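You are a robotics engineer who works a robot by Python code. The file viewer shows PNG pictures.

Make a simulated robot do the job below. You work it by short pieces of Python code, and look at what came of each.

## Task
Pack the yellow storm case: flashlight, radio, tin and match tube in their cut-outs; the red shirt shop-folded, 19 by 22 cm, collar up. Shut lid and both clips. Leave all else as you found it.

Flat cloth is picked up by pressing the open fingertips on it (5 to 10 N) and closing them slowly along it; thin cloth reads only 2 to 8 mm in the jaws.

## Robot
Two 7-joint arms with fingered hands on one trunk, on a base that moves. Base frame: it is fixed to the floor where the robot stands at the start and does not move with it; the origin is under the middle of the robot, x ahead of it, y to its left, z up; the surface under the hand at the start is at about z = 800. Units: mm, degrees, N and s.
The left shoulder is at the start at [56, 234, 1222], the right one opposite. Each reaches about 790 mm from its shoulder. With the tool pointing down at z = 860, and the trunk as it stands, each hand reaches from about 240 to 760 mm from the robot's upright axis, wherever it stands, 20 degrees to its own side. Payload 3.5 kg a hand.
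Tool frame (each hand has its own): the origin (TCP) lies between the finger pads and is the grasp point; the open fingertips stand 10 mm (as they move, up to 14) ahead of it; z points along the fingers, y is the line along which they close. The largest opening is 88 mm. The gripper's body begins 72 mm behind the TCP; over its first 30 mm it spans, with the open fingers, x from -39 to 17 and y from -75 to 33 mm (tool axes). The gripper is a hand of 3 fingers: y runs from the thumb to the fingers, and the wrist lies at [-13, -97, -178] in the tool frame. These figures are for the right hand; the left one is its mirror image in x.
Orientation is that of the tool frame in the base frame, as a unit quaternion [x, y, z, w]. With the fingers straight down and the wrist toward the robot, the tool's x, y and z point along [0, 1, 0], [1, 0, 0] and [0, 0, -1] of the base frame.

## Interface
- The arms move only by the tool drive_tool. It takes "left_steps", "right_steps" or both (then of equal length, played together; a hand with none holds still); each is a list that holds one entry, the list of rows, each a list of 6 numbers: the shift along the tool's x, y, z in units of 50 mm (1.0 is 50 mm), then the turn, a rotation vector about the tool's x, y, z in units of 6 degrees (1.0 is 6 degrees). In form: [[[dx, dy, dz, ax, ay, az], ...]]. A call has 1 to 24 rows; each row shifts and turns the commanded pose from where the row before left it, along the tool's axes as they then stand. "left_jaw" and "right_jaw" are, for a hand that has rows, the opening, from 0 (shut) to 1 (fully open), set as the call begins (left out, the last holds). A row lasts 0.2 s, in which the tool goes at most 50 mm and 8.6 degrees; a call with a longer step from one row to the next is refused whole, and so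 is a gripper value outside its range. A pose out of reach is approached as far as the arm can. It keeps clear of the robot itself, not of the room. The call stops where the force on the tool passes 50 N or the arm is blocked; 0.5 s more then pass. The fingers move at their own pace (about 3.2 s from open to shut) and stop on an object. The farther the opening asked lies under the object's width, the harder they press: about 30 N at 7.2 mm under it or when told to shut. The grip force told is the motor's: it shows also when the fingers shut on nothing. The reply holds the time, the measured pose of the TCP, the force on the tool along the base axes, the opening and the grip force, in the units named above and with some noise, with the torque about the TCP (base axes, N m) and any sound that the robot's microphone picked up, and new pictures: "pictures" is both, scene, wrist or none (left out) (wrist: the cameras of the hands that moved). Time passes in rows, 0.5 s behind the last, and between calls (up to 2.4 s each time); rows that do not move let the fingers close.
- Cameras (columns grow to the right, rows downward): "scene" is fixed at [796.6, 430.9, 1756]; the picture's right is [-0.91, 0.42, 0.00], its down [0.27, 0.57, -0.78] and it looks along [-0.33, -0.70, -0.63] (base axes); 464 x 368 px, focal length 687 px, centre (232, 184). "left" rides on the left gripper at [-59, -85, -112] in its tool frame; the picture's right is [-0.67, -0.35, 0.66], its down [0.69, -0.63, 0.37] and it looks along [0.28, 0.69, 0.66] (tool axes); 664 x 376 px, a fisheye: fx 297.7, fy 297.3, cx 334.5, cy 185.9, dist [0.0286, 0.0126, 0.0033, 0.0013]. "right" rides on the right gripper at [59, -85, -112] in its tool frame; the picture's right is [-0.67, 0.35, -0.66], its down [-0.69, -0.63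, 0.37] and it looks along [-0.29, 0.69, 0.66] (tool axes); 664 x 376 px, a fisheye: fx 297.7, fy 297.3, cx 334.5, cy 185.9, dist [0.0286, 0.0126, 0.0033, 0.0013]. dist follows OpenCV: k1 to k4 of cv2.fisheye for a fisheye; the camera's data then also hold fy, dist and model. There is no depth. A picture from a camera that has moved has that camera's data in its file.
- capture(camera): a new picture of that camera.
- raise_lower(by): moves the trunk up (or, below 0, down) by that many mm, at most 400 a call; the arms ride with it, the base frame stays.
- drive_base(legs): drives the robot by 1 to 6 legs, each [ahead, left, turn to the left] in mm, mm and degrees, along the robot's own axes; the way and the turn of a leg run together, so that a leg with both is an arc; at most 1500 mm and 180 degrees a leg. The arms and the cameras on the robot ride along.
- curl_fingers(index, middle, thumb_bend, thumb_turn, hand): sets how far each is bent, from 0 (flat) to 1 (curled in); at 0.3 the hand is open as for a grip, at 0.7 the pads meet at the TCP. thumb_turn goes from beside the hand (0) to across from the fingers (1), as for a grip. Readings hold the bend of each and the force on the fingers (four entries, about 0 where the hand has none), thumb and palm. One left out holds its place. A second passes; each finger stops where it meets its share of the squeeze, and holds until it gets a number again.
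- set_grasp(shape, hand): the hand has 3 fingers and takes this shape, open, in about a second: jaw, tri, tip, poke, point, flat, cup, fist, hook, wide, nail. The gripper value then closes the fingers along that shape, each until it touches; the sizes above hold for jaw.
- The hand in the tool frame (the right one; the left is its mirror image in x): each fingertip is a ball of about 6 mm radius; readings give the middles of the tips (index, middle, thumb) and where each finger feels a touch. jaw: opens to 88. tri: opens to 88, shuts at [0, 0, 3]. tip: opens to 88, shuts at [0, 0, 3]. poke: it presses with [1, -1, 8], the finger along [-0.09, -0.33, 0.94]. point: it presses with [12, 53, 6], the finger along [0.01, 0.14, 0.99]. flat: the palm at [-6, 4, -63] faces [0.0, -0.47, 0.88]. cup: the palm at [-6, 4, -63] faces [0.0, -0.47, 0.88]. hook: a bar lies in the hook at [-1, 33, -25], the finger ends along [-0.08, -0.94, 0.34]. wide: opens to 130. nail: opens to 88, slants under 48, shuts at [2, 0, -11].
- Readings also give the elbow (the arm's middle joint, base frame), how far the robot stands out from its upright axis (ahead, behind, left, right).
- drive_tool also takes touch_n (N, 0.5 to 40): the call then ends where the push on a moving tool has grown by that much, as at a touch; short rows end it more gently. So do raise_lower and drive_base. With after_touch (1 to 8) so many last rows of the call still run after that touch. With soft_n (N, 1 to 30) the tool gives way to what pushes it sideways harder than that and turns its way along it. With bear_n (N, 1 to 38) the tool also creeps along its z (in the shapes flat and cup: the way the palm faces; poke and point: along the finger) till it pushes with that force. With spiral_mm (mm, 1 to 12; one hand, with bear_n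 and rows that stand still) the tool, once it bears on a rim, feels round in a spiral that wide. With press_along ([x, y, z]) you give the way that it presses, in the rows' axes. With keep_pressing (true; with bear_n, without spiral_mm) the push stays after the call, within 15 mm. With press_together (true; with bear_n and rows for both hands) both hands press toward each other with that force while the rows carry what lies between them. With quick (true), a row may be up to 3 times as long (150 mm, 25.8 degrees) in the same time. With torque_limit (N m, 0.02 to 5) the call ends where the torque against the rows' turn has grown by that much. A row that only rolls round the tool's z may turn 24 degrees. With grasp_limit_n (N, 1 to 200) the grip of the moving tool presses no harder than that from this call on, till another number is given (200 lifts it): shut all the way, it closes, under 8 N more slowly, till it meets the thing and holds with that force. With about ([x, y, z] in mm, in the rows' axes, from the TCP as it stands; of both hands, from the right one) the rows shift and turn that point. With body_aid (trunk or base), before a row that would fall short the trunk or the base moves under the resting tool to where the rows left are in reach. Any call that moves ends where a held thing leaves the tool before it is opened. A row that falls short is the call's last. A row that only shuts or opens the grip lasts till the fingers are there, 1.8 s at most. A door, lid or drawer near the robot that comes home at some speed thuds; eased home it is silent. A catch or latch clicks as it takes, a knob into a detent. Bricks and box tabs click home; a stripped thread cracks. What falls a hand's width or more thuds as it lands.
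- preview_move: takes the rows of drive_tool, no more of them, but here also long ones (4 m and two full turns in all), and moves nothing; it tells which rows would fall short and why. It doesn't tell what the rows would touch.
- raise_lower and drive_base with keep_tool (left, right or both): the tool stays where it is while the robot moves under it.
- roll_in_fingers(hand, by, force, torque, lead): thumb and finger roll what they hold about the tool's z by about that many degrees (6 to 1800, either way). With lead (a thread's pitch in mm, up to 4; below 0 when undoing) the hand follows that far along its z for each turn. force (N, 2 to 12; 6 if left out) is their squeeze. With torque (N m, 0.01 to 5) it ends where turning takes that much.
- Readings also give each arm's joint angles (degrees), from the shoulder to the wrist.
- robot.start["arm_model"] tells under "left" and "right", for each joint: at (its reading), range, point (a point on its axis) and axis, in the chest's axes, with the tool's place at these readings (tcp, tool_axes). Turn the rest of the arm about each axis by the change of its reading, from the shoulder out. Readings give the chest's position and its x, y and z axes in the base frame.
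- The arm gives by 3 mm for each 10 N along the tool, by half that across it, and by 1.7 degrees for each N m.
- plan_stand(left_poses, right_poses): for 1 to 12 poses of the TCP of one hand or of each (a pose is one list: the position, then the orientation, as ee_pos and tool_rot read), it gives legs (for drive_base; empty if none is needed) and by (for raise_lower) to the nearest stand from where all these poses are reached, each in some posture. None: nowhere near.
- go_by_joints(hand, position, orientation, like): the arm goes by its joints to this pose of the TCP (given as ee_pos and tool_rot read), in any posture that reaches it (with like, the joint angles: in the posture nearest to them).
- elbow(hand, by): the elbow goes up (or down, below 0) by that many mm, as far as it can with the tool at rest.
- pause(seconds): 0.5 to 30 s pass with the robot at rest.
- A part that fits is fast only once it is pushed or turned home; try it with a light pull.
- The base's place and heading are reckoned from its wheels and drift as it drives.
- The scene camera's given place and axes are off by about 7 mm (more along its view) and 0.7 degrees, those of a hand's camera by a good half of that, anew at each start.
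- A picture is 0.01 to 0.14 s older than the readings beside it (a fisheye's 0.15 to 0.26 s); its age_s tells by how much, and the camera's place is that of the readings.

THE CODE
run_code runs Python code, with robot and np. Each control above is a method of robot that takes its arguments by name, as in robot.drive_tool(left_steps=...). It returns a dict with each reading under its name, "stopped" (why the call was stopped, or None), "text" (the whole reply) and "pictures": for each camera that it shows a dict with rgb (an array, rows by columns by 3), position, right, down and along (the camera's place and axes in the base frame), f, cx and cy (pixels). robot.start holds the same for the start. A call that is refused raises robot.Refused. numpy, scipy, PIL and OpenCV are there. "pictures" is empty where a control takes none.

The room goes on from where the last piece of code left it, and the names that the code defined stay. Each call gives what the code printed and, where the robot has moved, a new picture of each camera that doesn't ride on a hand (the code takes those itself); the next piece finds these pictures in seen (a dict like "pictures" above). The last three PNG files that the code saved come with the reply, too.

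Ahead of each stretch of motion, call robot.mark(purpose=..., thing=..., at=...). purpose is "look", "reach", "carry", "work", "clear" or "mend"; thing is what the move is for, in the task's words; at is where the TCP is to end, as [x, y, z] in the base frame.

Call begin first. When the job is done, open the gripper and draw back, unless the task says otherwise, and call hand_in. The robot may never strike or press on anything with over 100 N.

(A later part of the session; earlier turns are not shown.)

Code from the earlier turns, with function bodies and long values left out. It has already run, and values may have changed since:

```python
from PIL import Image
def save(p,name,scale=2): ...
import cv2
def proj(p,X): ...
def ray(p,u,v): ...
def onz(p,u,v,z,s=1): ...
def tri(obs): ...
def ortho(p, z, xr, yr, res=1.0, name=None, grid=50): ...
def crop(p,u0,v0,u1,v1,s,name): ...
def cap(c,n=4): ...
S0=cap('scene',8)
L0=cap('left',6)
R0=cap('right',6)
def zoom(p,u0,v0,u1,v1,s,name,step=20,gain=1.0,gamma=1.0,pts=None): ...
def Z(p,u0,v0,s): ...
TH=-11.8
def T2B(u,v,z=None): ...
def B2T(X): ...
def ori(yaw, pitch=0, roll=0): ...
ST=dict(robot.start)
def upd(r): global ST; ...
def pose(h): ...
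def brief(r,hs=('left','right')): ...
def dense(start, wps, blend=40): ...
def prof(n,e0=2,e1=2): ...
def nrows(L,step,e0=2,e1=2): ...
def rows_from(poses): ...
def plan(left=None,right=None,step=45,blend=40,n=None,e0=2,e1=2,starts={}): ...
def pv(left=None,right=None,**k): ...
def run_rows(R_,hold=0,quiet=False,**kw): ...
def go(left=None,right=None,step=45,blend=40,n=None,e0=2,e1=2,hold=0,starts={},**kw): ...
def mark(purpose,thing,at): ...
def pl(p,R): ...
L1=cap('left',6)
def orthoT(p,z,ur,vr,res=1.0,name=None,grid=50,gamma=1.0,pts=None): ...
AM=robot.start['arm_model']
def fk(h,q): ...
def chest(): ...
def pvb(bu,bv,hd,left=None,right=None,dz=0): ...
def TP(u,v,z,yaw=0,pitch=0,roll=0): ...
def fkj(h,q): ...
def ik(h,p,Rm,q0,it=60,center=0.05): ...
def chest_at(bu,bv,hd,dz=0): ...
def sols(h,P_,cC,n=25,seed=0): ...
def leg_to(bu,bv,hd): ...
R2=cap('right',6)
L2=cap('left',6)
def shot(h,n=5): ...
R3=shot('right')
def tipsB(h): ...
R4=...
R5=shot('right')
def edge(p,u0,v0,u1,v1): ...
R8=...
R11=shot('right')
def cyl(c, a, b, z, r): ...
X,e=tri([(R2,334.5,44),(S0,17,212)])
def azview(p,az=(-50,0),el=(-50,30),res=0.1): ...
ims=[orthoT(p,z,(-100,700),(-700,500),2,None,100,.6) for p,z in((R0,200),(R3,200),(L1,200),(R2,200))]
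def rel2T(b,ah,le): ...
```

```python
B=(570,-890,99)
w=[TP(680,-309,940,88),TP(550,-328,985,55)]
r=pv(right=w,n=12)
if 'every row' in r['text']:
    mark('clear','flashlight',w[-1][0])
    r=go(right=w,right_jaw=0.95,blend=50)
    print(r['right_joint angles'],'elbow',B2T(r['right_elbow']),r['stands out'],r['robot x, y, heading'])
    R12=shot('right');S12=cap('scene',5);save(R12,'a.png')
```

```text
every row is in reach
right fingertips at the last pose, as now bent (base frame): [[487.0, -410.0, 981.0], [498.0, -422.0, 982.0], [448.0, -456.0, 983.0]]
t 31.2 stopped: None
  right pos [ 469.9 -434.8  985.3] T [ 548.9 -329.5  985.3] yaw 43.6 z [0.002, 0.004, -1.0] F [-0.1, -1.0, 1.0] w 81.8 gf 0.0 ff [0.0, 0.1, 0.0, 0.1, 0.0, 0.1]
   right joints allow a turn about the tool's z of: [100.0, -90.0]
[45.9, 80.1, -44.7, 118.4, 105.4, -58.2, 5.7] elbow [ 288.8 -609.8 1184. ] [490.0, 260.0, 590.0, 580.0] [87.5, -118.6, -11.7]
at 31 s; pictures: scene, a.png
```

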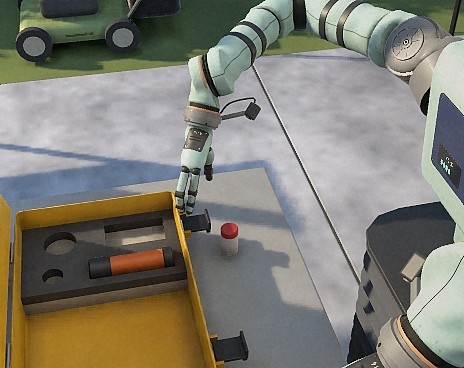

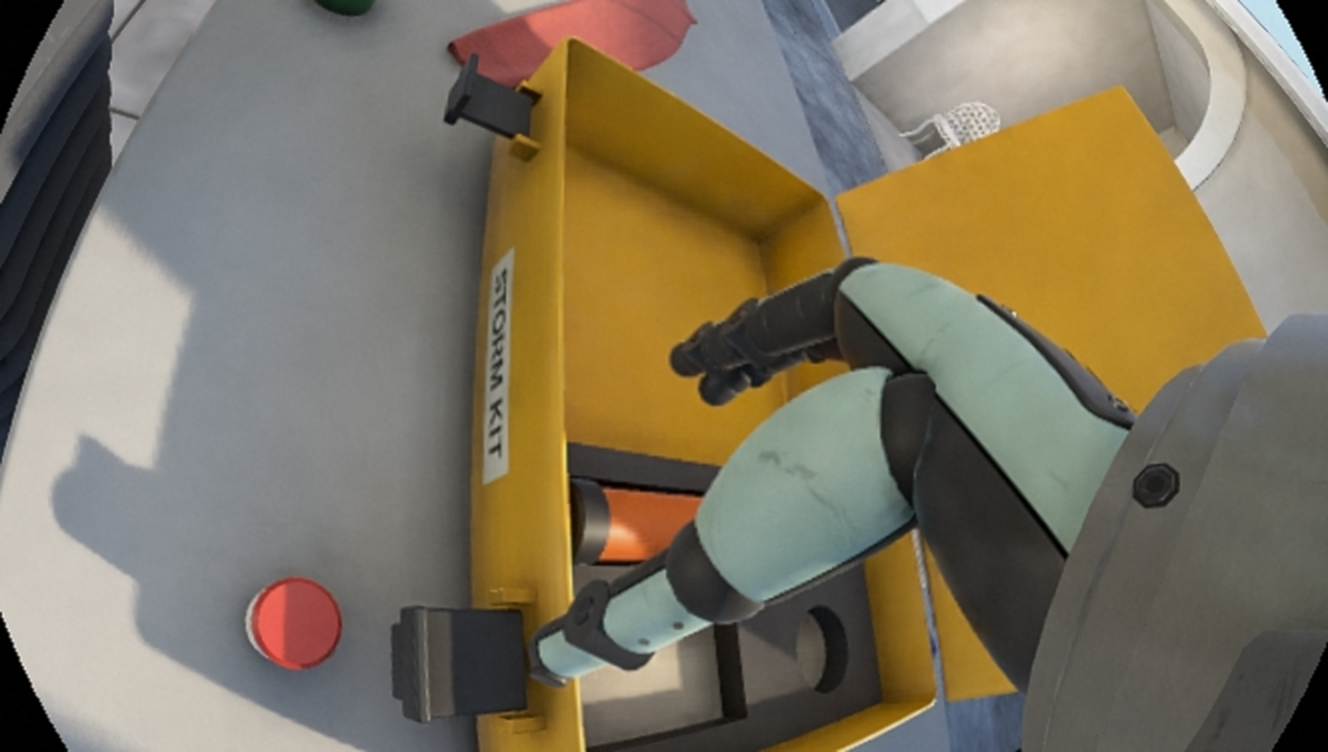

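```python
def armpts(h,q=None,cC=None):
    q=ST[h+'_joint angles'] if q is None else q
    c,C=chest() if cC is None else cC
    p,R,pts=fk(h,q);a=np.vstack([pts[1],pts[3],pts[4],pts[5],pts[6],p]);a=(C@a.T).T+c
    return np.array([B2T(x) for x in a])
def densify(a,n=12): return np.vstack([np.linspace(a[i],a[i+1],n) for i in range(len(a)-1)])
def d_lid(P_):
    e=np.array([76,292.]);L=np.linalg.norm(e);e/=L;q=P_[:,[0,2]]-[893,904];t=np.clip(q@e,0,L);d=q-t[:,None]*e
    dv=np.maximum(0,np.maximum(-450-P_[:,1],P_[:,1]+5));return np.sqrt((d**2).sum(1)+dv**2)
def d_post(P_): return np.hypot(P_[:,0]-1201,P_[:,1]+805)
Rr=430;C_=np.array([B[0]+Rr*np.cos(np.radians(B[2])),B[1]+Rr*np.sin(np.radians(B[2]))]);print(C_)
for a in(60,80,90,99):
    b=C_-Rr*np.array([np.cos(np.radians(a)),np.sin(np.radians(a))])
    D=densify(armpts('right',None,chest_at(b[0],b[1],a+TH)));print(a,b,d_lid(D).min().round(),d_post(D).min().round())
l1=leg_to(C_[0]-Rr,C_[1],TH);l2=[0.,-Rr*np.radians(B[2]),float(B[2])];print(l1,l2)
```

```text
[ 502.7 -465.3]
60 [ 287.7 -837.7] 238.0 385.0
80 [ 428.1 -888.8] 181.0 240.0
90 [ 502.7 -895.3] 133.0 208.0
99 [ 570. -890.] 80.0 231.0
[-37.49128852297703, -367.06121481551173, -0.10000000000000142] [0.0, np.float64(-742.9866625739861), 99.0]
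at 31 s; pictures: none, as the robot has not moved
```

```python
B=(572,-890,95)
D=densify(armpts('right',None,chest_at(B[0],B[1],B[2]+TH)));print(d_lid(D).min().round(),d_post(D).min().round())
Rr=430;C_=np.array([B[0]+Rr*np.cos(np.radians(B[2])),B[1]+Rr*np.sin(np.radians(B[2]))]);print(C_,'leg dist',np.hypot(*(C_-[408,-545])))
u,v=rel2T(B,439,-231)
seq=[TP(u,v,985,B[2]+55),TP(800,-530,960,160),TP(920,-560,940,170),TP(1040,-520,930,178),TP(1040,-398,930,180),TP(1025,-398,822,180),TP(1025,-398,870,180),TP(1015,-530,900,180),TP(900,-560,930,175),TP(760,-520,950,160),TP(660,-394,950,90),TP(660,-394,862,90),TP(660,-394,980,90)]
print(pvb(B[0],B[1],B[2]+TH,right=[TP(*rel2T(B,439,-231),985,B[2]+55)]+seq[1:]))
```

```text
82.0 194.0
[ 534.5 -461.6] leg dist 151.51761323044056
every row is in reach
at 31 s; pictures: scene
```

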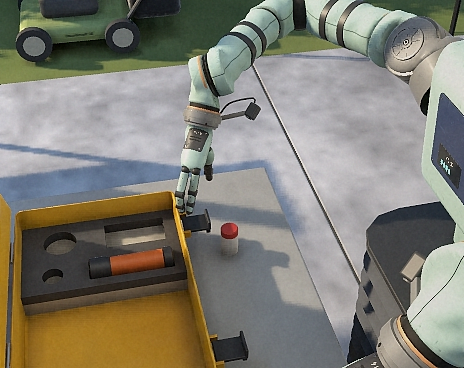

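```python
B=(568,-900,95)
D=densify(armpts('right',None,chest_at(B[0],B[1],B[2]+TH)));print(d_lid(D).min().round(),d_lid(D).argmin(),d_post(D).min().round())
t=pvb(B[0],B[1],B[2]+TH,right=[TP(*rel2T(B,439,-231),985,B[2]+55)]+seq[1:]);print(t)
Rr=445;C_=np.array([B[0]+Rr*np.cos(np.radians(B[2])),B[1]+Rr*np.sin(np.radians(B[2]))]);print(C_,'leg dist',np.hypot(*(C_-[408,-545])))
l1=leg_to(C_[0]-Rr,C_[1],TH);l2=[0.,float(-Rr*np.radians(B[2])),float(B[2])];print(l1,l2)
if 'every row' in t:
    mark('reach','radio',T2B(*rel2T(B,439,-231),985))
    r=upd(robot.drive_base(legs=[l1,l2]));brief(r);print(B2T(r['robot x, y, heading'][:2]),r['robot x, y, heading'][2]-TH)
    R13=shot('right');L13=shot('left');S13=cap('scene',5);save(R13,'a.png');save(L13,'b.png')
```

```text
93.0 31 190.0
every row is in reach
[ 529.2 -456.7] leg dist 149.97102176969548
[-26.001271506521075, -358.4705831880251, -0.10000000000000142] [0.0, -737.8379412806029, 95.0]
t 37.7 stopped: None
  left pos [  59.9 -541.8 1200.3] T [ 169.4 -518.1 1200.3] yaw 87.4 z [0.002, -0.002, -1.0] F [0.5, -0.5, 0.1] w 87.6 gf 0.0 ff [0.1, 0.1, 0.0, 0.0, 0.0, 0.1]
  right pos [ 672.  -614.4  985.4] T [ 783.4 -464.   985.4] yaw 138.0 z [-0.002, -0.001, -1.0] F [1.8, -1.0, 1.3] w 81.8 gf 0.1 ff [0.1, 0.1, 0.0, 0.0, 0.0, 0.0]
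   cut short: leg 2
[ 585.  -916.3] 94.6
at 38 s; pictures: scene, a.png, b.png
```

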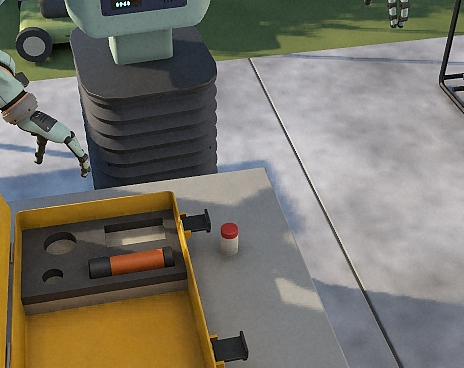

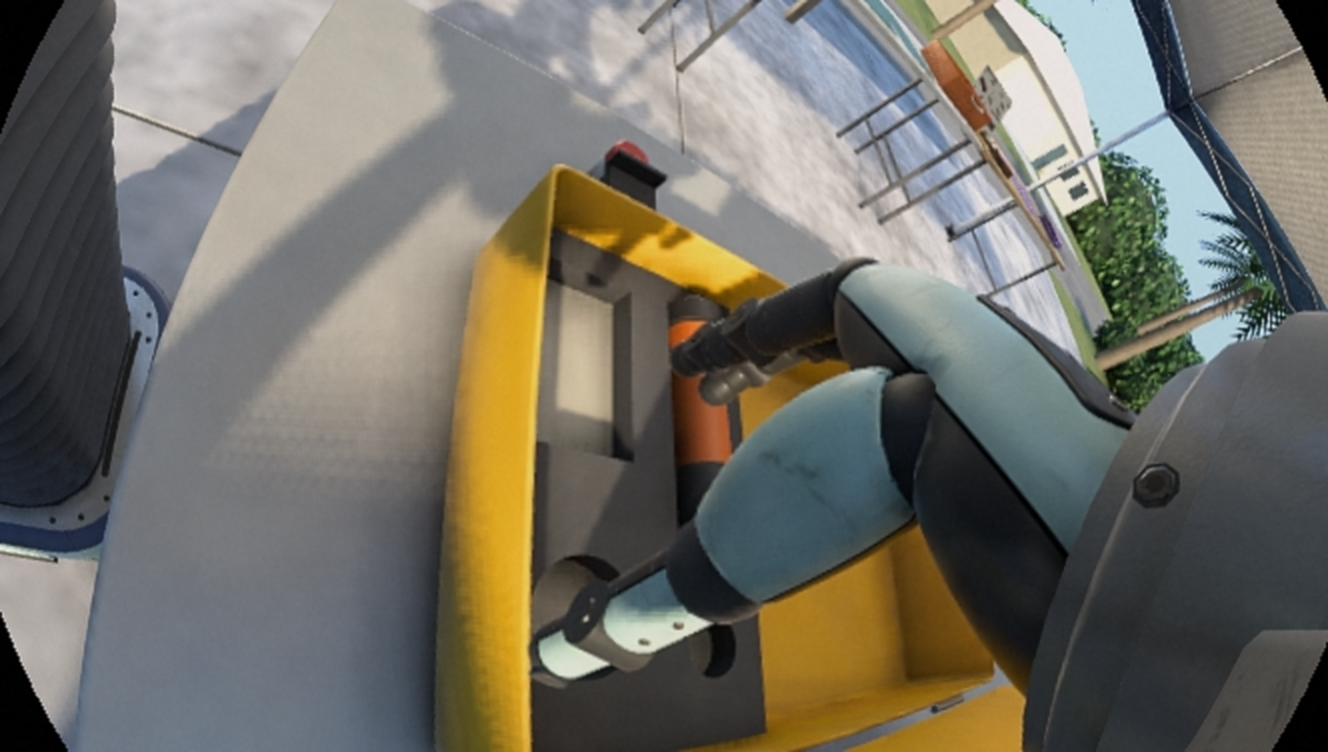

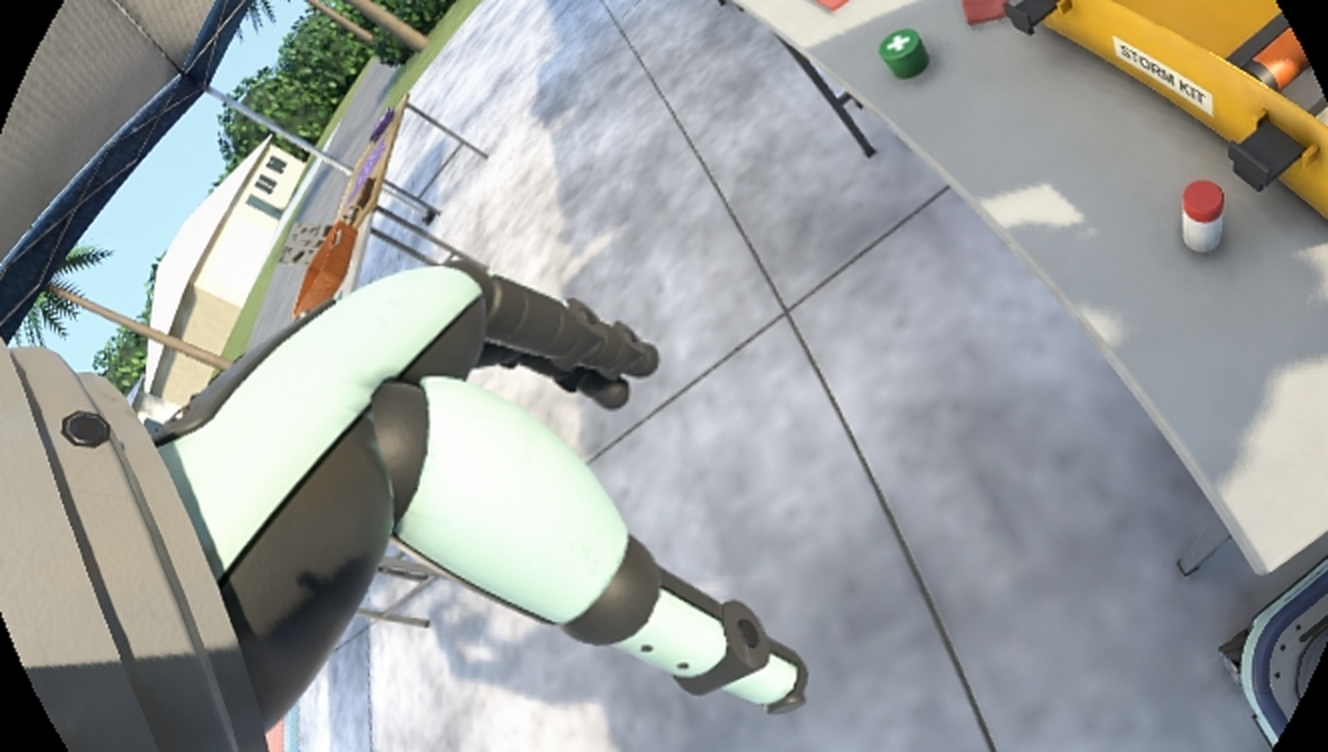

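```python
print(r['text'][-700:])
def rect(u0,u1,v0,v1): return [(u0,v0),(u0,v1),(u1,v1),(u1,v0),(u0,v0)]
def circ(u,v,r): return [(u+r*np.cos(a),v+r*np.sin(a)) for a in np.linspace(0,2*np.pi,40)]
FOAM=[rect(602,753,-291,-335.3),rect(607.5,718,-365.3,-424.8),circ(815,-314.5,18),circ(800.5,-395,30),rect(584,872,-275.5,-445)]
orthoT(R13,857,(540,920),(-500,-230),0.35,'a.png',20,.6,pts=FOAM)
print(ST['right_joint angles'],armpts('right'))
```

```text
.0, -0.001]
right_wrist_force: [1.8, -1.0, 1.3]
right_wrist_torque: [0.24, 0.13, 0.07]
right_grip_width: 81.8
right_gripper_force: 0.1
right_shape: jaw
right_bend: [0.32, 0.32, 0.33, 0.97]
right_finger forces: [0.1, 0.1, 0.0, 0.0, 0.0, 0.0]
right_fingertips: [[4.9, 47.5, 2.5], [-9.8, 48.0, 3.2], [-0.8, -49.1, 2.1]]
right_joint angles: [46.0, 80.0, -44.8, 118.2, 105.6, -58.3, 5.5]
right_elbow: [916.0, -909.0, 1184.0]
trunk travel left (down, up): [-280.0, 174.0]
robot x, y, heading: [385.2, -1016.6, 82.8]
stands out: [490.0, 260.0, 590.0, 580.0]
chest position: [383.6, -1018.8, 1204.6]
chest axes: [[0.1265, 0.9884, -0.084], [-0.9919, 0.1269, -0.001], [0.0096, 0.0835, 0.9965]]
cut short: leg 2
[46.0, 80.0, -44.8, 118.2, 105.6, -58.3, 5.5] [[ 815.5 -848.3 1207.8]
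 [1079.4 -702.4 1185.4]
 [1025.3 -623.7 1177. ]
 [ 872.2 -504.3 1165.5]
 [ 843.6 -487.6 1121.7]
 [ 781.9 -466.2  987.9]]
at 38 s; pictures: a.png
```

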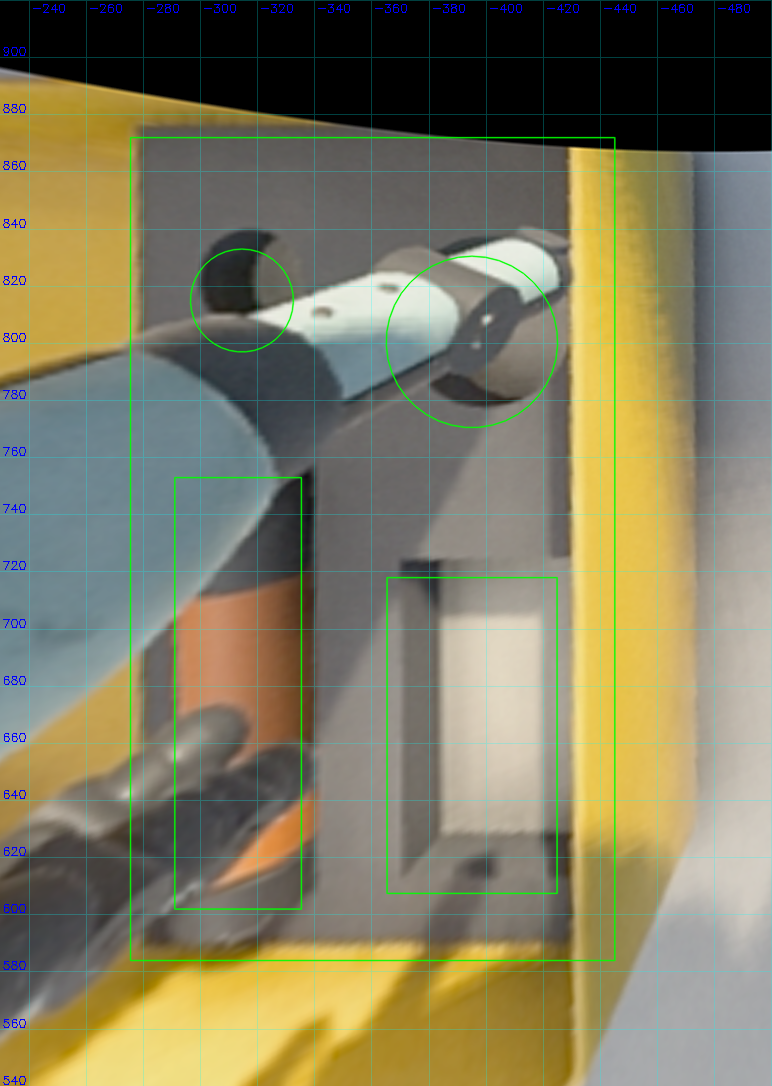

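```python
OFF=np.array([6,-4.5,0.])
HP=np.array([[5,55,3],[-10,55,3],[0,-55,2],[10,62,-30],[-20,62,-30],[15,45,-75],[-30,45,-75],[17,33,-100],[-39,33,-100],[-39,-75,-100],[17,-75,-100],[80,-85,-112],[59,-105,-112],[59,-85,-92]],float)
def handpts(h,p,R):
    a=HP.copy()
    if h=='left': a[:,0]*=-1
    return np.array([B2T(x) for x in p+R.apply(a)])
def d_case(P_):
    d=np.maximum(0,np.maximum(np.array([572,-450,800])-P_,P_-np.array([878,-3,903])));return np.linalg.norm(d,axis=1)
def sim(h,wps,n=20,blend=40,extra=None,show=True,q0=None,start=None,cC=None):
    f,L=dense(pose(h) if start is None else start,wps,blend);q=np.array(ST[h+'_joint angles'] if q0 is None else q0);c,C=chest() if cC is None else cC;out=[]
    for t in np.linspace(0,L,n+1):
        p,R=f(t);q,e,_=ik(h,C.T@(p-c),C.T@R.as_matrix(),q,30,0.01)
        A=armpts(h,q,(c,C));D=densify(A[:5])-OFF;H=handpts(h,p,R)-OFF
        if extra is not None: H=np.vstack([H,np.array([B2T(x) for x in p+R.apply(extra)])-OFF])
        out.append(q)
        if show: print(B2T(p).round(0),q.round(0),'e%.0f'%e,'elb',A[1].round(0),'arm-lid %.0f post %.0f | hand-lid %.0f case %.0f'%(d_lid(D).min(),d_post(D).min(),d_lid(H).min(),d_case(H).min()))
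    return out
w=[TP(830,-560,965,165),TP(960,-570,940,175),TP(1045,-530,930,180),TP(1040,-420,925,180)]
sim('right',w,14,60);pv(right=w,n=24,blend=60)
```

```text
[ 783. -464.  985.] [ 46.  80. -45. 117. 106. -58.   5.] e0 elb [1079. -702. 1183.] arm-lid 94 post 167 | hand-lid 77 case 79
[ 797. -492.  979.] [ 40.  84. -42. 121. 110. -56.  -4.] e0 elb [1091. -725. 1193.] arm-lid 99 post 144 | hand-lid 70 case 74
[ 811. -520.  973.] [ 34.  89. -40. 124. 114. -53. -13.] e0 elb [1100. -748. 1206.] arm-lid 105 post 123 | hand-lid 73 case 77
[ 829. -542.  967.] [ 27.  94. -37. 126. 121. -50. -25.] e0 elb [1107. -768. 1222.] arm-lid 109 post 109 | hand-lid 78 case 87
[ 852. -557.  961.] [ 20.  98. -33. 125. 129. -49. -38.] e0 elb [1109. -785. 1238.] arm-lid 110 post 101 | hand-lid 83 case 97
[ 880. -564.  955.] [ 13. 101. -30. 122. 138. -50. -51.] e0 elb [1110. -796. 1251.] arm-lid 109 post 98 | hand-lid 88 case 102
[ 911. -566.  949.] [  7. 103. -27. 117. 147. -53. -63.] e0 elb [1110. -803. 1260.] arm-lid 113 post 98 | hand-lid 85 case 103
[ 942. -566.  944.] [  3. 103. -25. 111. 153. -58. -71.] e0 elb [1110. -806. 1261.] arm-lid 122 post 97 | hand-lid 73 case 103
[ 972. -561.  939.] [  1. 101. -23. 105. 156. -65. -75.] e0 elb [1112. -808. 1249.] arm-lid 134 post 95 | hand-lid 66 case 104
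[1001. -551.  935.] [  3.  96. -21.  97. 156. -75. -74.] e0 elb [1115. -806. 1226.] arm-lid 147 post 92 | hand-lid 66 case 108
[1025. -535.  932.] [  8.  91. -21.  88. 155. -86. -72.] e0 elb [1114. -797. 1198.] arm-lid 159 post 93 | hand-lid 71 case 113
[1039. -512.  930.] [ 15.  85. -22.  80. 154. -95. -69.] e0 elb [1108. -779. 1172.] arm-lid 163 post 104 | hand-lid 72 case 113
[1043. -484.  928.] [  24.   79.  -24.   71.  152. -103.  -66.] e0 elb [1097. -751. 1152.] arm-lid 162 post 125 | hand-lid 66 case 108
[1041. -452.  926.] [  32.   73.  -26.   62.  149. -109.  -63.] e0 elb [1079. -719. 1137.] arm-lid 160 post 157 | hand-lid 65 case 104
[1040. -420.  925.] [  41.   67.  -27.   50.  147. -115.  -63.] e0 elb [1055. -682. 1129.] arm-lid 159 post 198 | hand-lid 64 case 103
every row is in reach
right fingertips at the last pose, as now bent (base frame): [[886.0, -619.0, 921.0], [887.0, -605.0, 921.0], [981.0, -634.0, 922.0]]
at 38 s; pictures: scene
```

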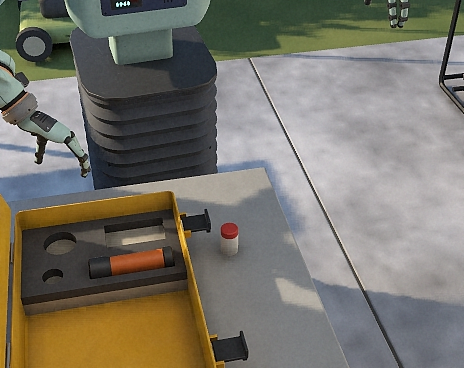

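```python
res=[]
for bu in range(500,590,10):
  for bv in range(-920,-830,10):
    for hd in(92,95,98,101,104,107):
        cC=chest_at(bu,bv,hd+TH);A=armpts('right',None,cC)-OFF
        dl=d_lid(densify(A)).min();sp=np.hypot(A[0,0]-1201,A[0,1]+805);wd=np.linalg.norm(A[0]-[1118,-385,1000])
        a=np.radians(hd);fr=bv+210*np.sin(a)-205*np.cos(a)+25-OFF[1]
        if dl>88 and sp>428 and wd<580 and fr<-585: res.append((round(np.hypot(bu-585,bv+916)+4*abs(hd-94.6)),bu,bv,hd,round(dl),round(sp),round(wd),round(fr)))
for x in sorted(res)[:15]: print(x)
```

```text
(69, 550, -890, 101, 88, 436, 577, -615)
(76, 550, -900, 104, 90, 441, 579, -617)
at 38 s; pictures: none, as the robot has not moved
```

```python
mark('reach','radio',T2B(693,-415,985))
r=upd(robot.drive_base(legs=[leg_to(550,-888,101+TH)]));brief(r,('right',));print(B2T(r['robot x, y, heading'][:2]),r['robot x, y, heading'][2]-TH)
R14=shot('right')
orthoT(R14,857,(540,920),(-500,-230),0.35,'a.png',20,.6,pts=FOAM)
w=[TP(800,-540,960,170),TP(950,-555,915,178),TP(1040,-520,905,180),TP(1040,-420,915,180)]
sim('right',w,14,60);pv(right=w,n=24,blend=60)
```

```text
t 39.3 stopped: None
  right pos [ 595.7 -548.1  985. ] T [ 695.2 -414.7  985. ] yaw 144.4 z [-0.002, -0.001, -1.0] F [0.8, 0.5, 1.2] w 81.8 gf 0.1 ff [0.0, 0.0, 0.0, 0.0, 0.0, 0.0]
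[ 553.9 -890.8] 101.0
[ 695. -415.  985.] [ 46.  80. -45. 118. 106. -58.   5.] e0 elb [1016. -618. 1184.] arm-lid 84 post 271 | hand-lid 161 case 79
[ 719. -443.  979.] [ 39.  86. -42. 122. 109. -54.  -3.] e0 elb [1034. -645. 1199.] arm-lid 94 post 239 | hand-lid 137 case 73
[ 742. -471.  974.] [ 31.  93. -38. 126. 114. -49. -14.] e0 elb [1047. -673. 1220.] arm-lid 102 post 210 | hand-lid 114 case 68
[ 766. -499.  968.] [ 22. 100. -35. 128. 122. -43. -28.] e0 elb [1054. -698. 1251.] arm-lid 107 post 189 | hand-lid 94 case 66
[ 792. -522.  961.] [ 12. 108. -33. 129. 135. -36. -48.] e0 elb [1051. -715. 1287.] arm-lid 102 post 182 | hand-lid 78 case 73
[ 822. -538.  953.] [ 11. 115. -39. 128. 152. -34. -72.] e0 elb [1043. -723. 1316.] arm-lid 94 post 186 | hand-lid 66 case 80
[ 855. -545.  944.] [ 14. 117. -49. 125. 163. -37. -87.] e0 elb [1041. -728. 1324.] arm-lid 89 post 185 | hand-lid 62 case 83
[ 890. -549.  933.] [ 31. 116. -69. 120. 164. -44. -94.] e9 elb [1046. -736. 1318.] arm-lid 89 post 177 | hand-lid 72 case 84
[ 926. -551.  923.] [ 49. 115. -89. 113. 164. -51. -99.] e18 elb [1050. -740. 1309.] arm-lid 103 post 172 | hand-lid 65 case 85
[ 961. -548.  915.] [  64.  114. -107.  105.  164.  -58. -103.] e31 elb [1053. -738. 1300.] arm-lid 123 post 170 | hand-lid 53 case 84
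[ 995. -537.  910.] [  72.  111. -117.   95.  164.  -66. -107.] e56 elb [1052. -725. 1292.] arm-lid 149 post 176 | hand-lid 56 case 88
[1023. -519.  908.] [  61.  107. -105.   85.  164.  -74. -107.] e84 elb [1051. -707. 1280.] arm-lid 171 post 187 | hand-lid 67 case 96
[1038. -492.  908.] [  34.  102.  -73.   76.  164.  -82. -101.] e81 elb [1054. -698. 1253.] arm-lid 176 post 189 | hand-lid 68 case 100
[1040. -457.  911.] [ 12.  90. -30.  66. 164. -95. -83.] e7 elb [1058. -701. 1191.] arm-lid 164 post 184 | hand-lid 67 case 101
[1040. -420.  915.] [  23.   82.  -29.   56.  160. -105.  -76.] e0 elb [1043. -670. 1161.] arm-lid 161 post 215 | hand-lid 66 case 101
every row is in reach
right fingertips at the last pose, as now bent (base frame): [[886.0, -620.0, 911.0], [888.0, -607.0, 911.0], [981.0, -635.0, 912.0]]
at 39 s; pictures: scene, a.png
```

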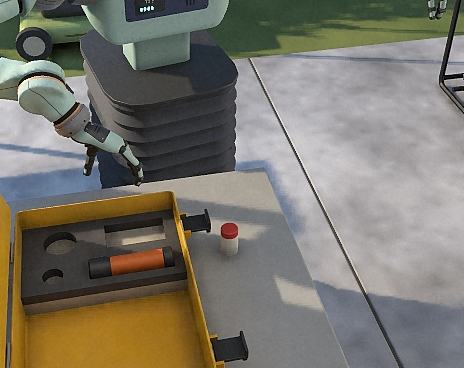

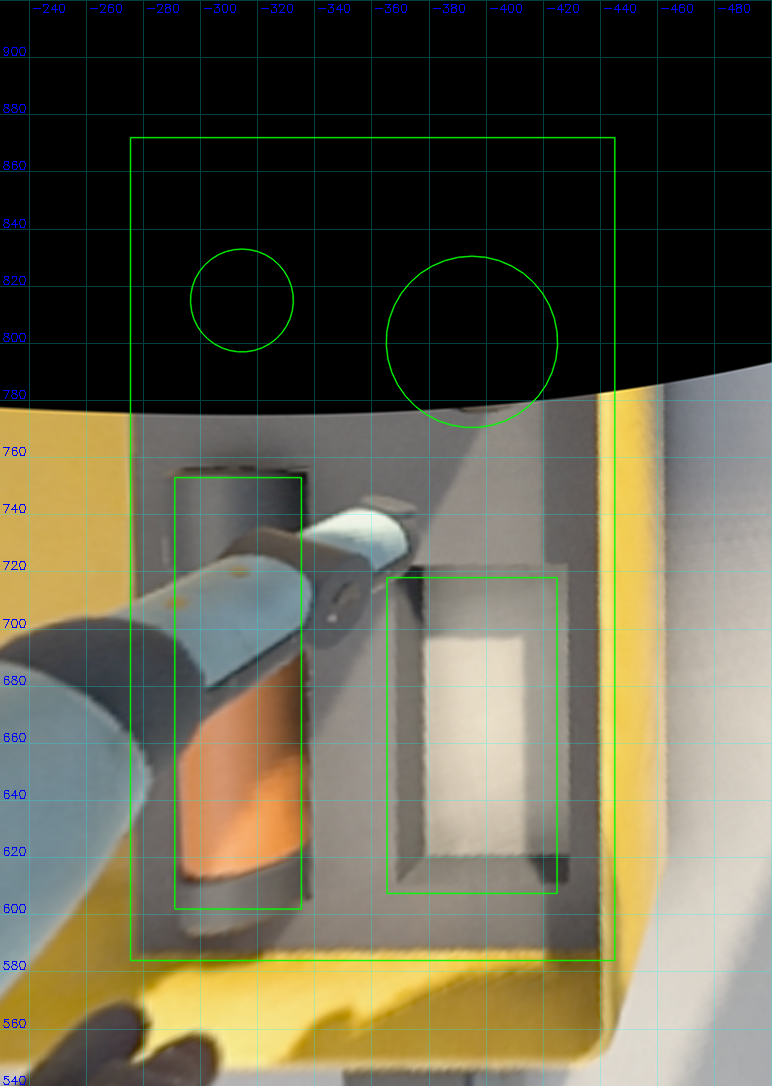

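```python
OFF=np.array([4,-3.5,0.])
cA=chest_at(110,-98.4,TH+0.1)
o=sim('right',[TP(500,-400,985),TP(490,-240,955),TP(410,-90,915),TP(404,-85,885)],24,80,show=False,q0=[41,137,-67,136,90,-17,36],start=TP(429,-541,1035),cC=cA);print(o[-1].round(0),'real [66,19,-89,127,81,-143,171]')
o=sim('right',[TP(410,-92,925,3),TP(520,-190,965,45),TP(660,-302,955,88),TP(674,-310,915,90)],24,60,show=False,q0=[57,20,-92,121,62,-131,157],start=TP(406,-86,828),cC=cA);print(o[-1].round(0),'real [61,47,-49,62,131,-88,-47]')
o=sim('right',[TP(680,-309,940,88),TP(550,-328,985,55)],12,50,show=False,q0=[61,47,-49,62,131,-88,-47],start=TP(674,-310,915,90),cC=cA);print(o[-1].round(0),'real [46,80,-45,118,105,-58,6]')
w=[TP(760,-535,945,160),TP(850,-550,870,165),TP(960,-545,865,172),TP(1040,-520,890,180),TP(1040,-420,910,180)]
sim('right',w,14,60);pv(right=w,n=24,blend=60)
```

```text
[  70.   21.  -92.  129.   79. -138.  171.] real [66,19,-89,127,81,-143,171]
[ 58.  43. -40.  60. 127. -95. -45.] real [61,47,-49,62,131,-88,-47]
[ 39.  75. -35. 118. 105. -65.   7.] real [46,80,-45,118,105,-58,6]
[ 695. -415.  985.] [ 46.  80. -45. 118. 106. -58.   5.] e0 elb [1016. -618. 1184.] arm-lid 84 post 269 | hand-lid 159 case 79
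[ 713. -449.  974.] [ 39.  86. -43. 124. 105. -53.   2.] e0 elb [1034. -645. 1197.] arm-lid 99 post 236 | hand-lid 139 case 68
[ 732. -482.  963.] [ 31.  92. -41. 130. 103. -45.  -3.] e0 elb [1047. -673. 1217.] arm-lid 115 post 208 | hand-lid 120 case 57
[ 752. -512.  949.] [ 22.  99. -39. 133. 103. -36. -11.] e0 elb [1054. -696. 1242.] arm-lid 127 post 188 | hand-lid 108 case 53
[ 776. -532.  931.] [ 15. 104. -40. 134. 108. -28. -25.] e0 elb [1056. -710. 1262.] arm-lid 125 post 179 | hand-lid 95 case 57
[ 804. -542.  908.] [  8. 106. -41. 130. 121. -24. -46.] e0 elb [1056. -717. 1269.] arm-lid 114 post 174 | hand-lid 82 case 62
[ 836. -546.  886.] [  1. 105. -39. 125. 137. -24. -69.] e0 elb [1058. -722. 1265.] arm-lid 101 post 170 | hand-lid 76 case 58
[ 871. -548.  872.] [ -6. 105. -35. 118. 152. -29. -86.] e0 elb [1060. -727. 1264.] arm-lid 98 post 166 | hand-lid 81 case 61
[ 909. -547.  867.] [-13. 105. -30. 111. 163. -38. -97.] e0 elb [1061. -731. 1265.] arm-lid 106 post 164 | hand-lid 56 case 62
[ 949. -544.  868.] [-25. 102. -16. 102. 164. -49. -97.] e0 elb [1066. -745. 1251.] arm-lid 124 post 152 | hand-lid 48 case 62
[ 987. -536.  874.] [-26.  96.  -9.  93. 162. -64. -93.] e0 elb [1071. -758. 1230.] arm-lid 145 post 143 | hand-lid 58 case 73
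[1020. -523.  885.] [-20.  91.  -8.  83. 161. -79. -89.] e0 elb [1073. -758. 1206.] arm-lid 163 post 141 | hand-lid 73 case 91
[1038. -497.  894.] [ -9.  87. -10.  75. 159. -91. -83.] e0 elb [1069. -742. 1180.] arm-lid 169 post 151 | hand-lid 75 case 99
[1040. -459.  902.] [   5.   82.  -14.   66.  156. -101.  -76.] e0 elb [1058. -712. 1156.] arm-lid 167 post 176 | hand-lid 71 case 100
[1040. -420.  910.] [  20.   77.  -17.   55.  153. -111.  -71.] e0 elb [1039. -673. 1139.] arm-lid 165 post 214 | hand-lid 69 case 103
every row is in reach
right fingertips at the last pose, as now bent (base frame): [[887.0, -620.0, 906.0], [888.0, -607.0, 906.0], [982.0, -635.0, 907.0]]
at 39 s; pictures: scene
```

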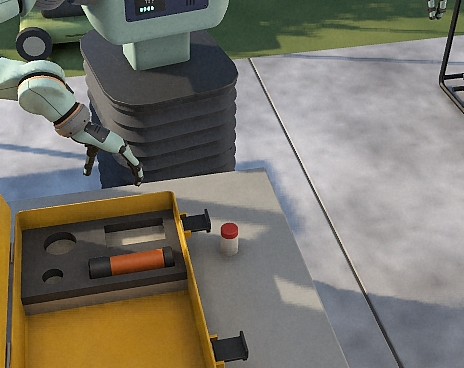

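```python
def swivel(h,q,dz,cC=None):
    c,C=chest() if cC is None else cC;q=np.array(q,float);p,R,pts,J=fkj(h,q);z0=(C@pts[3])[2];rg=np.array(AM[h]['range'])
    for k in range(400):
        _,_,pts,J=fkj(h,q);z=(C@pts[3])[2]
        if abs(z-z0-dz)<2: break
        nv=np.linalg.svd(J)[2][-1];dzz=(C@fkj(h,q+nv*.5)[2][3])[2]-z
        q=np.clip(q+nv*np.sign(dzz)*np.sign(z0+dz-z)*1.0,rg[:,0],rg[:,1]);q,e,_=ik(h,p,R,q,12,0)
    return q
w=[TP(790,-535,955,165),TP(950,-550,900,175),TP(1040,-520,900,180),TP(1040,-420,910,180)]
for dz in(-130,):
    q0=swivel('right',ST['right_joint angles'],dz);print(dz,q0.round(0));o=sim('right',w,12,60,q0=q0)
RAD=np.array([[a,b,c] for a in(-54,54) for b in(-28,28) for c in(-15,22)],float)
w2=[TP(1022,-398,822,180),TP(1022,-400,860,180),TP(1010,-545,880,178),TP(850,-560,930,165),TP(740,-520,965,135),TP(667,-398,950,90),TP(667,-398,862,90)]
o=sim('right',w2,20,50,q0=o[-1],start=w[-1],extra=RAD)
```

```text
-130 [ 27.  55. -11. 117. 104. -94.  14.]
[ 695. -415.  985.] [ 28.  56. -12. 116. 104. -93.  13.] e0 elb [ 979. -631. 1060.] arm-lid 91 post 287 | hand-lid 159 case 79
[ 722. -448.  977.] [ 18.  61.  -7. 122. 107. -89.   8.] e0 elb [1007. -668. 1066.] arm-lid 101 post 243 | hand-lid 132 case 71
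[ 748. -482.  968.] [  8.  64.  -1. 127. 110. -86.   1.] e0 elb [1030. -708. 1074.] arm-lid 109 post 202 | hand-lid 106 case 62
[ 776. -512.  959.] [ -4.  66.   7. 129. 113. -84.  -7.] e0 elb [1046. -750. 1083.] arm-lid 110 post 169 | hand-lid 87 case 63
[ 809. -531.  948.] [-14.  66.  14. 128. 118. -84. -17.] e0 elb [1054. -786. 1090.] arm-lid 101 post 153 | hand-lid 72 case 69
[ 848. -540.  935.] [-20.  65.  19. 124. 123. -87. -28.] e0 elb [1056. -811. 1093.] arm-lid 91 post 149 | hand-lid 64 case 72
[ 889. -544.  921.] [-23.  64.  22. 117. 128. -91. -38.] e0 elb [1056. -825. 1095.] arm-lid 90 post 149 | hand-lid 75 case 74
[ 929. -547.  908.] [-25.  64.  23. 109. 133. -95. -47.] e0 elb [1057. -830. 1096.] arm-lid 106 post 146 | hand-lid 56 case 75
[ 971. -542.  901.] [ -23.   65.   23.  100.  137. -101.  -54.] e0 elb [1059. -822. 1101.] arm-lid 128 post 139 | hand-lid 50 case 75
[1010. -528.  900.] [ -19.   68.   21.   88.  142. -107.  -60.] e0 elb [1061. -801. 1107.] arm-lid 153 post 137 | hand-lid 65 case 89
[1034. -502.  902.] [ -10.   71.   15.   77.  146. -112.  -63.] e0 elb [1059. -767. 1111.] arm-lid 166 post 149 | hand-lid 72 case 99
[1040. -463.  906.] [   3.   71.    7.   67.  146. -116.  -63.] e0 elb [1050. -723. 1110.] arm-lid 166 post 177 | hand-lid 70 case 101
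[1040. -420.  910.] [  18.   70.   -1.   55.  145. -121.  -63.] e0 elb [1031. -674. 1110.] arm-lid 165 post 220 | hand-lid 69 case 103
[1040. -420.  910.] [  18.   69.   -1.   55.  145. -122.  -63.] e0 elb [1031. -674. 1109.] arm-lid 165 post 221 | hand-lid 69 case 103
[1031. -408.  864.] [  22.   63.   -2.   47.  136. -120.  -68.] e0 elb [1009. -654. 1084.] arm-lid 157 post 249 | hand-lid 72 case 87
[1023. -399.  832.] [  27.   58.   -2.   39.  129. -118.  -74.] e0 elb [ 990. -635. 1071.] arm-lid 145 post 276 | hand-lid 76 case 79
[1021. -415.  862.] [  19.   62.    2.   53.  135. -119.  -65.] e0 elb [1012. -668. 1075.] arm-lid 156 post 239 | hand-lid 63 case 77
[1017. -463.  869.] [   3.   64.    8.   70.  138. -113.  -62.] e0 elb [1037. -727. 1077.] arm-lid 153 post 186 | hand-lid 58 case 73
[1012. -509.  875.] [ -12.   65.   16.   82.  139. -108.  -62.] e0 elb [1052. -779. 1086.] arm-lid 153 post 153 | hand-lid 62 case 77
[ 991. -540.  885.] [ -22.   64.   22.   94.  138. -103.  -58.] e0 elb [1056. -817. 1093.] arm-lid 147 post 139 | hand-lid 62 case 81
[ 951. -551.  898.] [-26.  63.  24. 105. 134. -96. -51.] e0 elb [1056. -836. 1096.] arm-lid 124 post 142 | hand-lid 50 case 62
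[ 905. -555.  913.] [-28.  63.  24. 116. 128. -89. -41.] e0 elb [1057. -842. 1098.] arm-lid 106 post 148 | hand-lid 46 case 43
[ 862. -557.  926.] [-27.  64.  22. 125. 121. -82. -30.] e0 elb [1058. -839. 1100.] arm-lid 108 post 150 | hand-lid 58 case 44
[ 825. -551.  938.] [-25.  66.  19. 132. 112. -76. -17.] e0 elb [1060. -826. 1103.] arm-lid 120 post 146 | hand-lid 64 case 39
[ 795. -540.  948.] [-20.  69.  14. 136. 101. -70.   0.] e0 elb [1062. -803. 1109.] arm-lid 136 post 143 | hand-lid 77 case 34
[ 764. -529.  957.] [-12.  72.   6. 141.  89. -69.  21.] e0 elb [1061. -770. 1115.] arm-lid 159 post 149 | hand-lid 97 case 36
[ 740. -513.  962.] [ -1.  73.  -4. 143.  80. -73.  41.] e0 elb [1054. -734. 1114.] arm-lid 173 post 169 | hand-lid 113 case 37
[ 724. -493.  962.] [ 10.  71. -14. 142.  74. -80.  57.] e0 elb [1040. -701. 1104.] arm-lid 166 post 197 | hand-lid 122 case 37
[ 710. -470.  959.] [ 18.  67. -22. 139.  71. -89.  71.] e0 elb [1022. -671. 1091.] arm-lid 153 post 229 | hand-lid 131 case 34
[ 697. -447.  956.] [ 26.  63. -28. 136.  69. -97.  83.] e0 elb [1000. -643. 1079.] arm-lid 138 post 264 | hand-lid 144 case 31
[ 683. -425.  953.] [  32.   58.  -33.  132.   68. -106.   95.] e0 elb [ 975. -618. 1070.] arm-lid 124 post 299 | hand-lid 158 case 28
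[ 671. -405.  944.] [  36.   54.  -37.  127.   66. -111.  103.] e0 elb [ 951. -601. 1060.] arm-lid 119 post 328 | hand-lid 171 case 19
[ 667. -398.  910.] [  35.   50.  -40.  122.   59. -108.  103.] e0 elb [ 941. -606. 1042.] arm-lid 123 post 333 | hand-lid 177 case 0
[ 667. -398.  862.] [  31.   48.  -42.  117.   49. -100.   99.] e0 elb [ 937. -622. 1022.] arm-lid 130 post 327 | hand-lid 178 case 0
at 39 s; pictures: none, as the robot has not moved
```

```python
mark('reach','radio',T2B(1022,-398,822))
r=upd(robot.elbow(hand='right',by=-130));brief(r,('right',));print(r['right_joint angles'],B2T(r['right_elbow']))
w=[TP(790,-540,955,165),TP(950,-555,905,175),TP(1040,-520,905,180),TP(1040,-410,915,180)]
r=pv(right=w,n=24,blend=60)
if 'every row' in r['text']:
    r=go(right=w,step=38,blend=60);print(r['right_joint angles'],B2T(r['right_elbow']))
    R15=shot('right');save(R15,'a.png');orthoT(R15,820,(860,1120),(-560,-280),0.3,'b.png',20,.7)
```

```text
t 40.5 stopped: None
  right pos [ 597.5 -549.5  985.3] T [ 697.2 -415.7  985.3] yaw 144.3 z [-0.004, -0.0, -1.0] F [1.1, -0.8, 0.4] w 81.8 gf 0.1 ff [0.0, 0.1, 0.1, 0.1, 0.0, 0.0]
[27.3, 54.2, -10.3, 117.1, 104.2, -95.5, 14.6] [ 978.2 -633.3 1050. ]
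every row is in reach
right fingertips at the last pose, as now bent (base frame): [[887.0, -608.0, 911.0], [889.0, -595.0, 911.0], [982.0, -623.0, 912.0]]
t 44.9 stopped: None
  right pos [ 934.8 -612.8  914.2] T [1040.4 -408.7  914.2] yaw 168.1 z [0.0, 0.003, -1.0] F [1.0, -0.7, 1.5] w 81.8 gf 0.0 ff [0.1, 0.0, 0.0, 0.1, 0.0, 0.0]
   right joints allow a turn about the tool's z of: [180.0, -160.0]
[20.8, 65.6, 5.8, 53.5, 140.9, -129.0, -56.7] [1024.3 -663.5 1096. ]
at 45 s; pictures: scene, a.png, b.png
```

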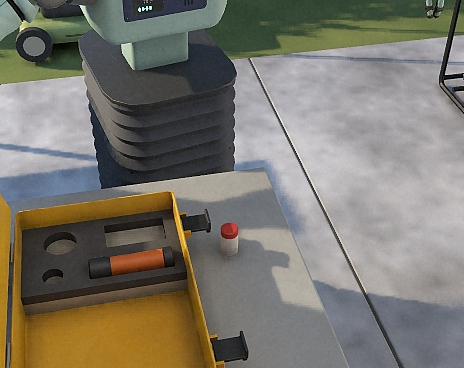

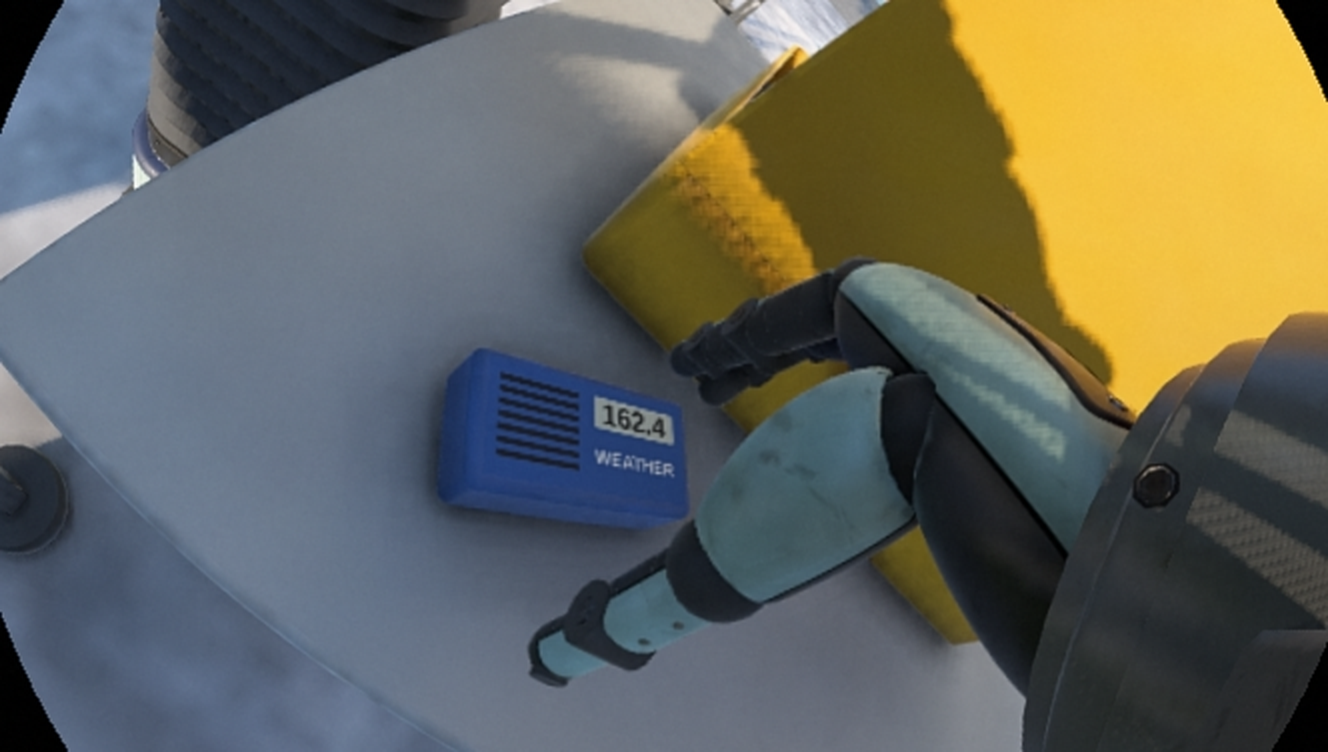

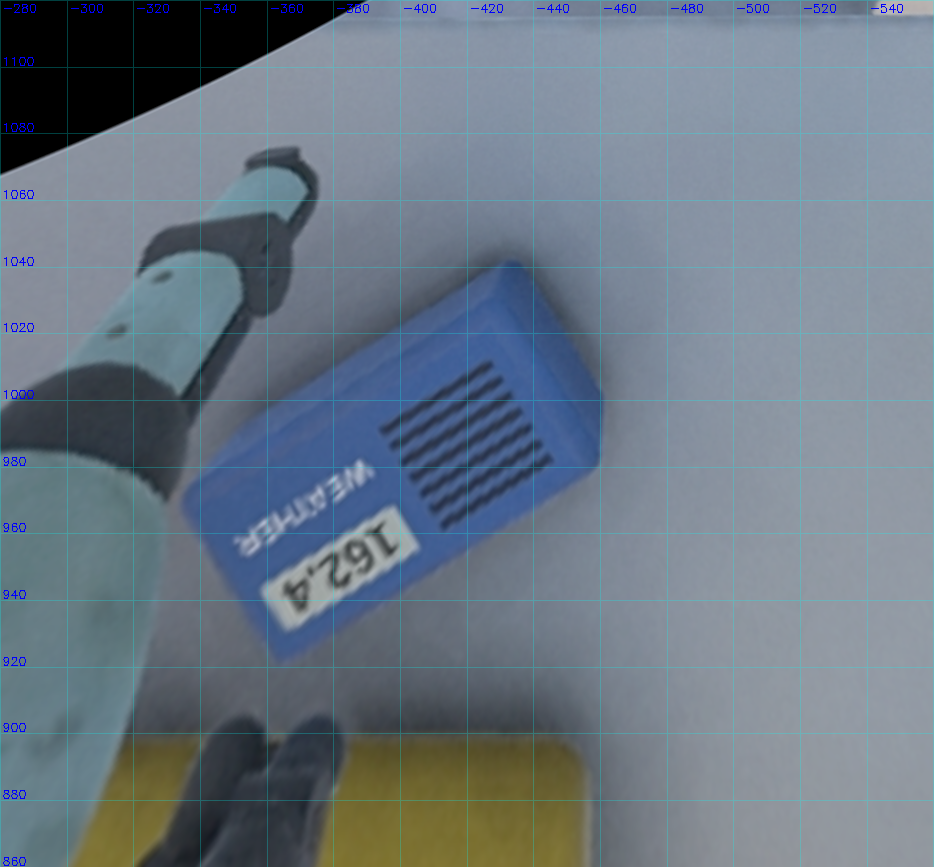

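```python
def boxlines(c,ang,L,W,z0,z1):
    a=np.radians(ang);e=np.array([np.cos(a),np.sin(a)]);f=np.array([-e[1],e[0]])
    cs=[np.array(c)+sx*W/2*e+sy*L/2*f for sx,sy in((-1,-1),(-1,1),(1,1),(1,-1),(-1,-1))]
    def seg(p,q): return np.linspace(p,q,10)
    out=[np.vstack([seg(T2B(*cs[i],z),T2B(*cs[i+1],z)) for i in range(4)]) for z in(z0,z1)]
    out+=[seg(T2B(*k,z0),T2B(*k,z1)) for k in cs[:4]]
    return out
zoom(R15,200,160,370,280,8,'a.png',gamma=.6,step=10,pts=boxlines((989.5,-402.5),31.7,106,55,800,834))
print(B2T(R15['position']))
for roll in(0,-10,10):
    print(roll);pv(right=[TP(1000,-403,880,205,0,roll),TP(989,-402,822,211.7,0,roll)],n=10)
```

```text
[1125.3 -468.3 1025.9]
0
every row is in reach
right fingertips at the last pose, as now bent (base frame): [[843.0, -617.0, 819.0], [837.0, -605.0, 819.0], [931.0, -580.0, 820.0]]
-10
every row is in reach
right fingertips at the last pose, as now bent (base frame): [[843.0, -617.0, 818.0], [837.0, -604.0, 821.0], [931.0, -579.0, 820.0]]
10
every row is in reach
right fingertips at the last pose, as now bent (base frame): [[843.0, -618.0, 820.0], [837.0, -605.0, 818.0], [931.0, -580.0, 820.0]]
at 45 s; pictures: scene, a.png
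```

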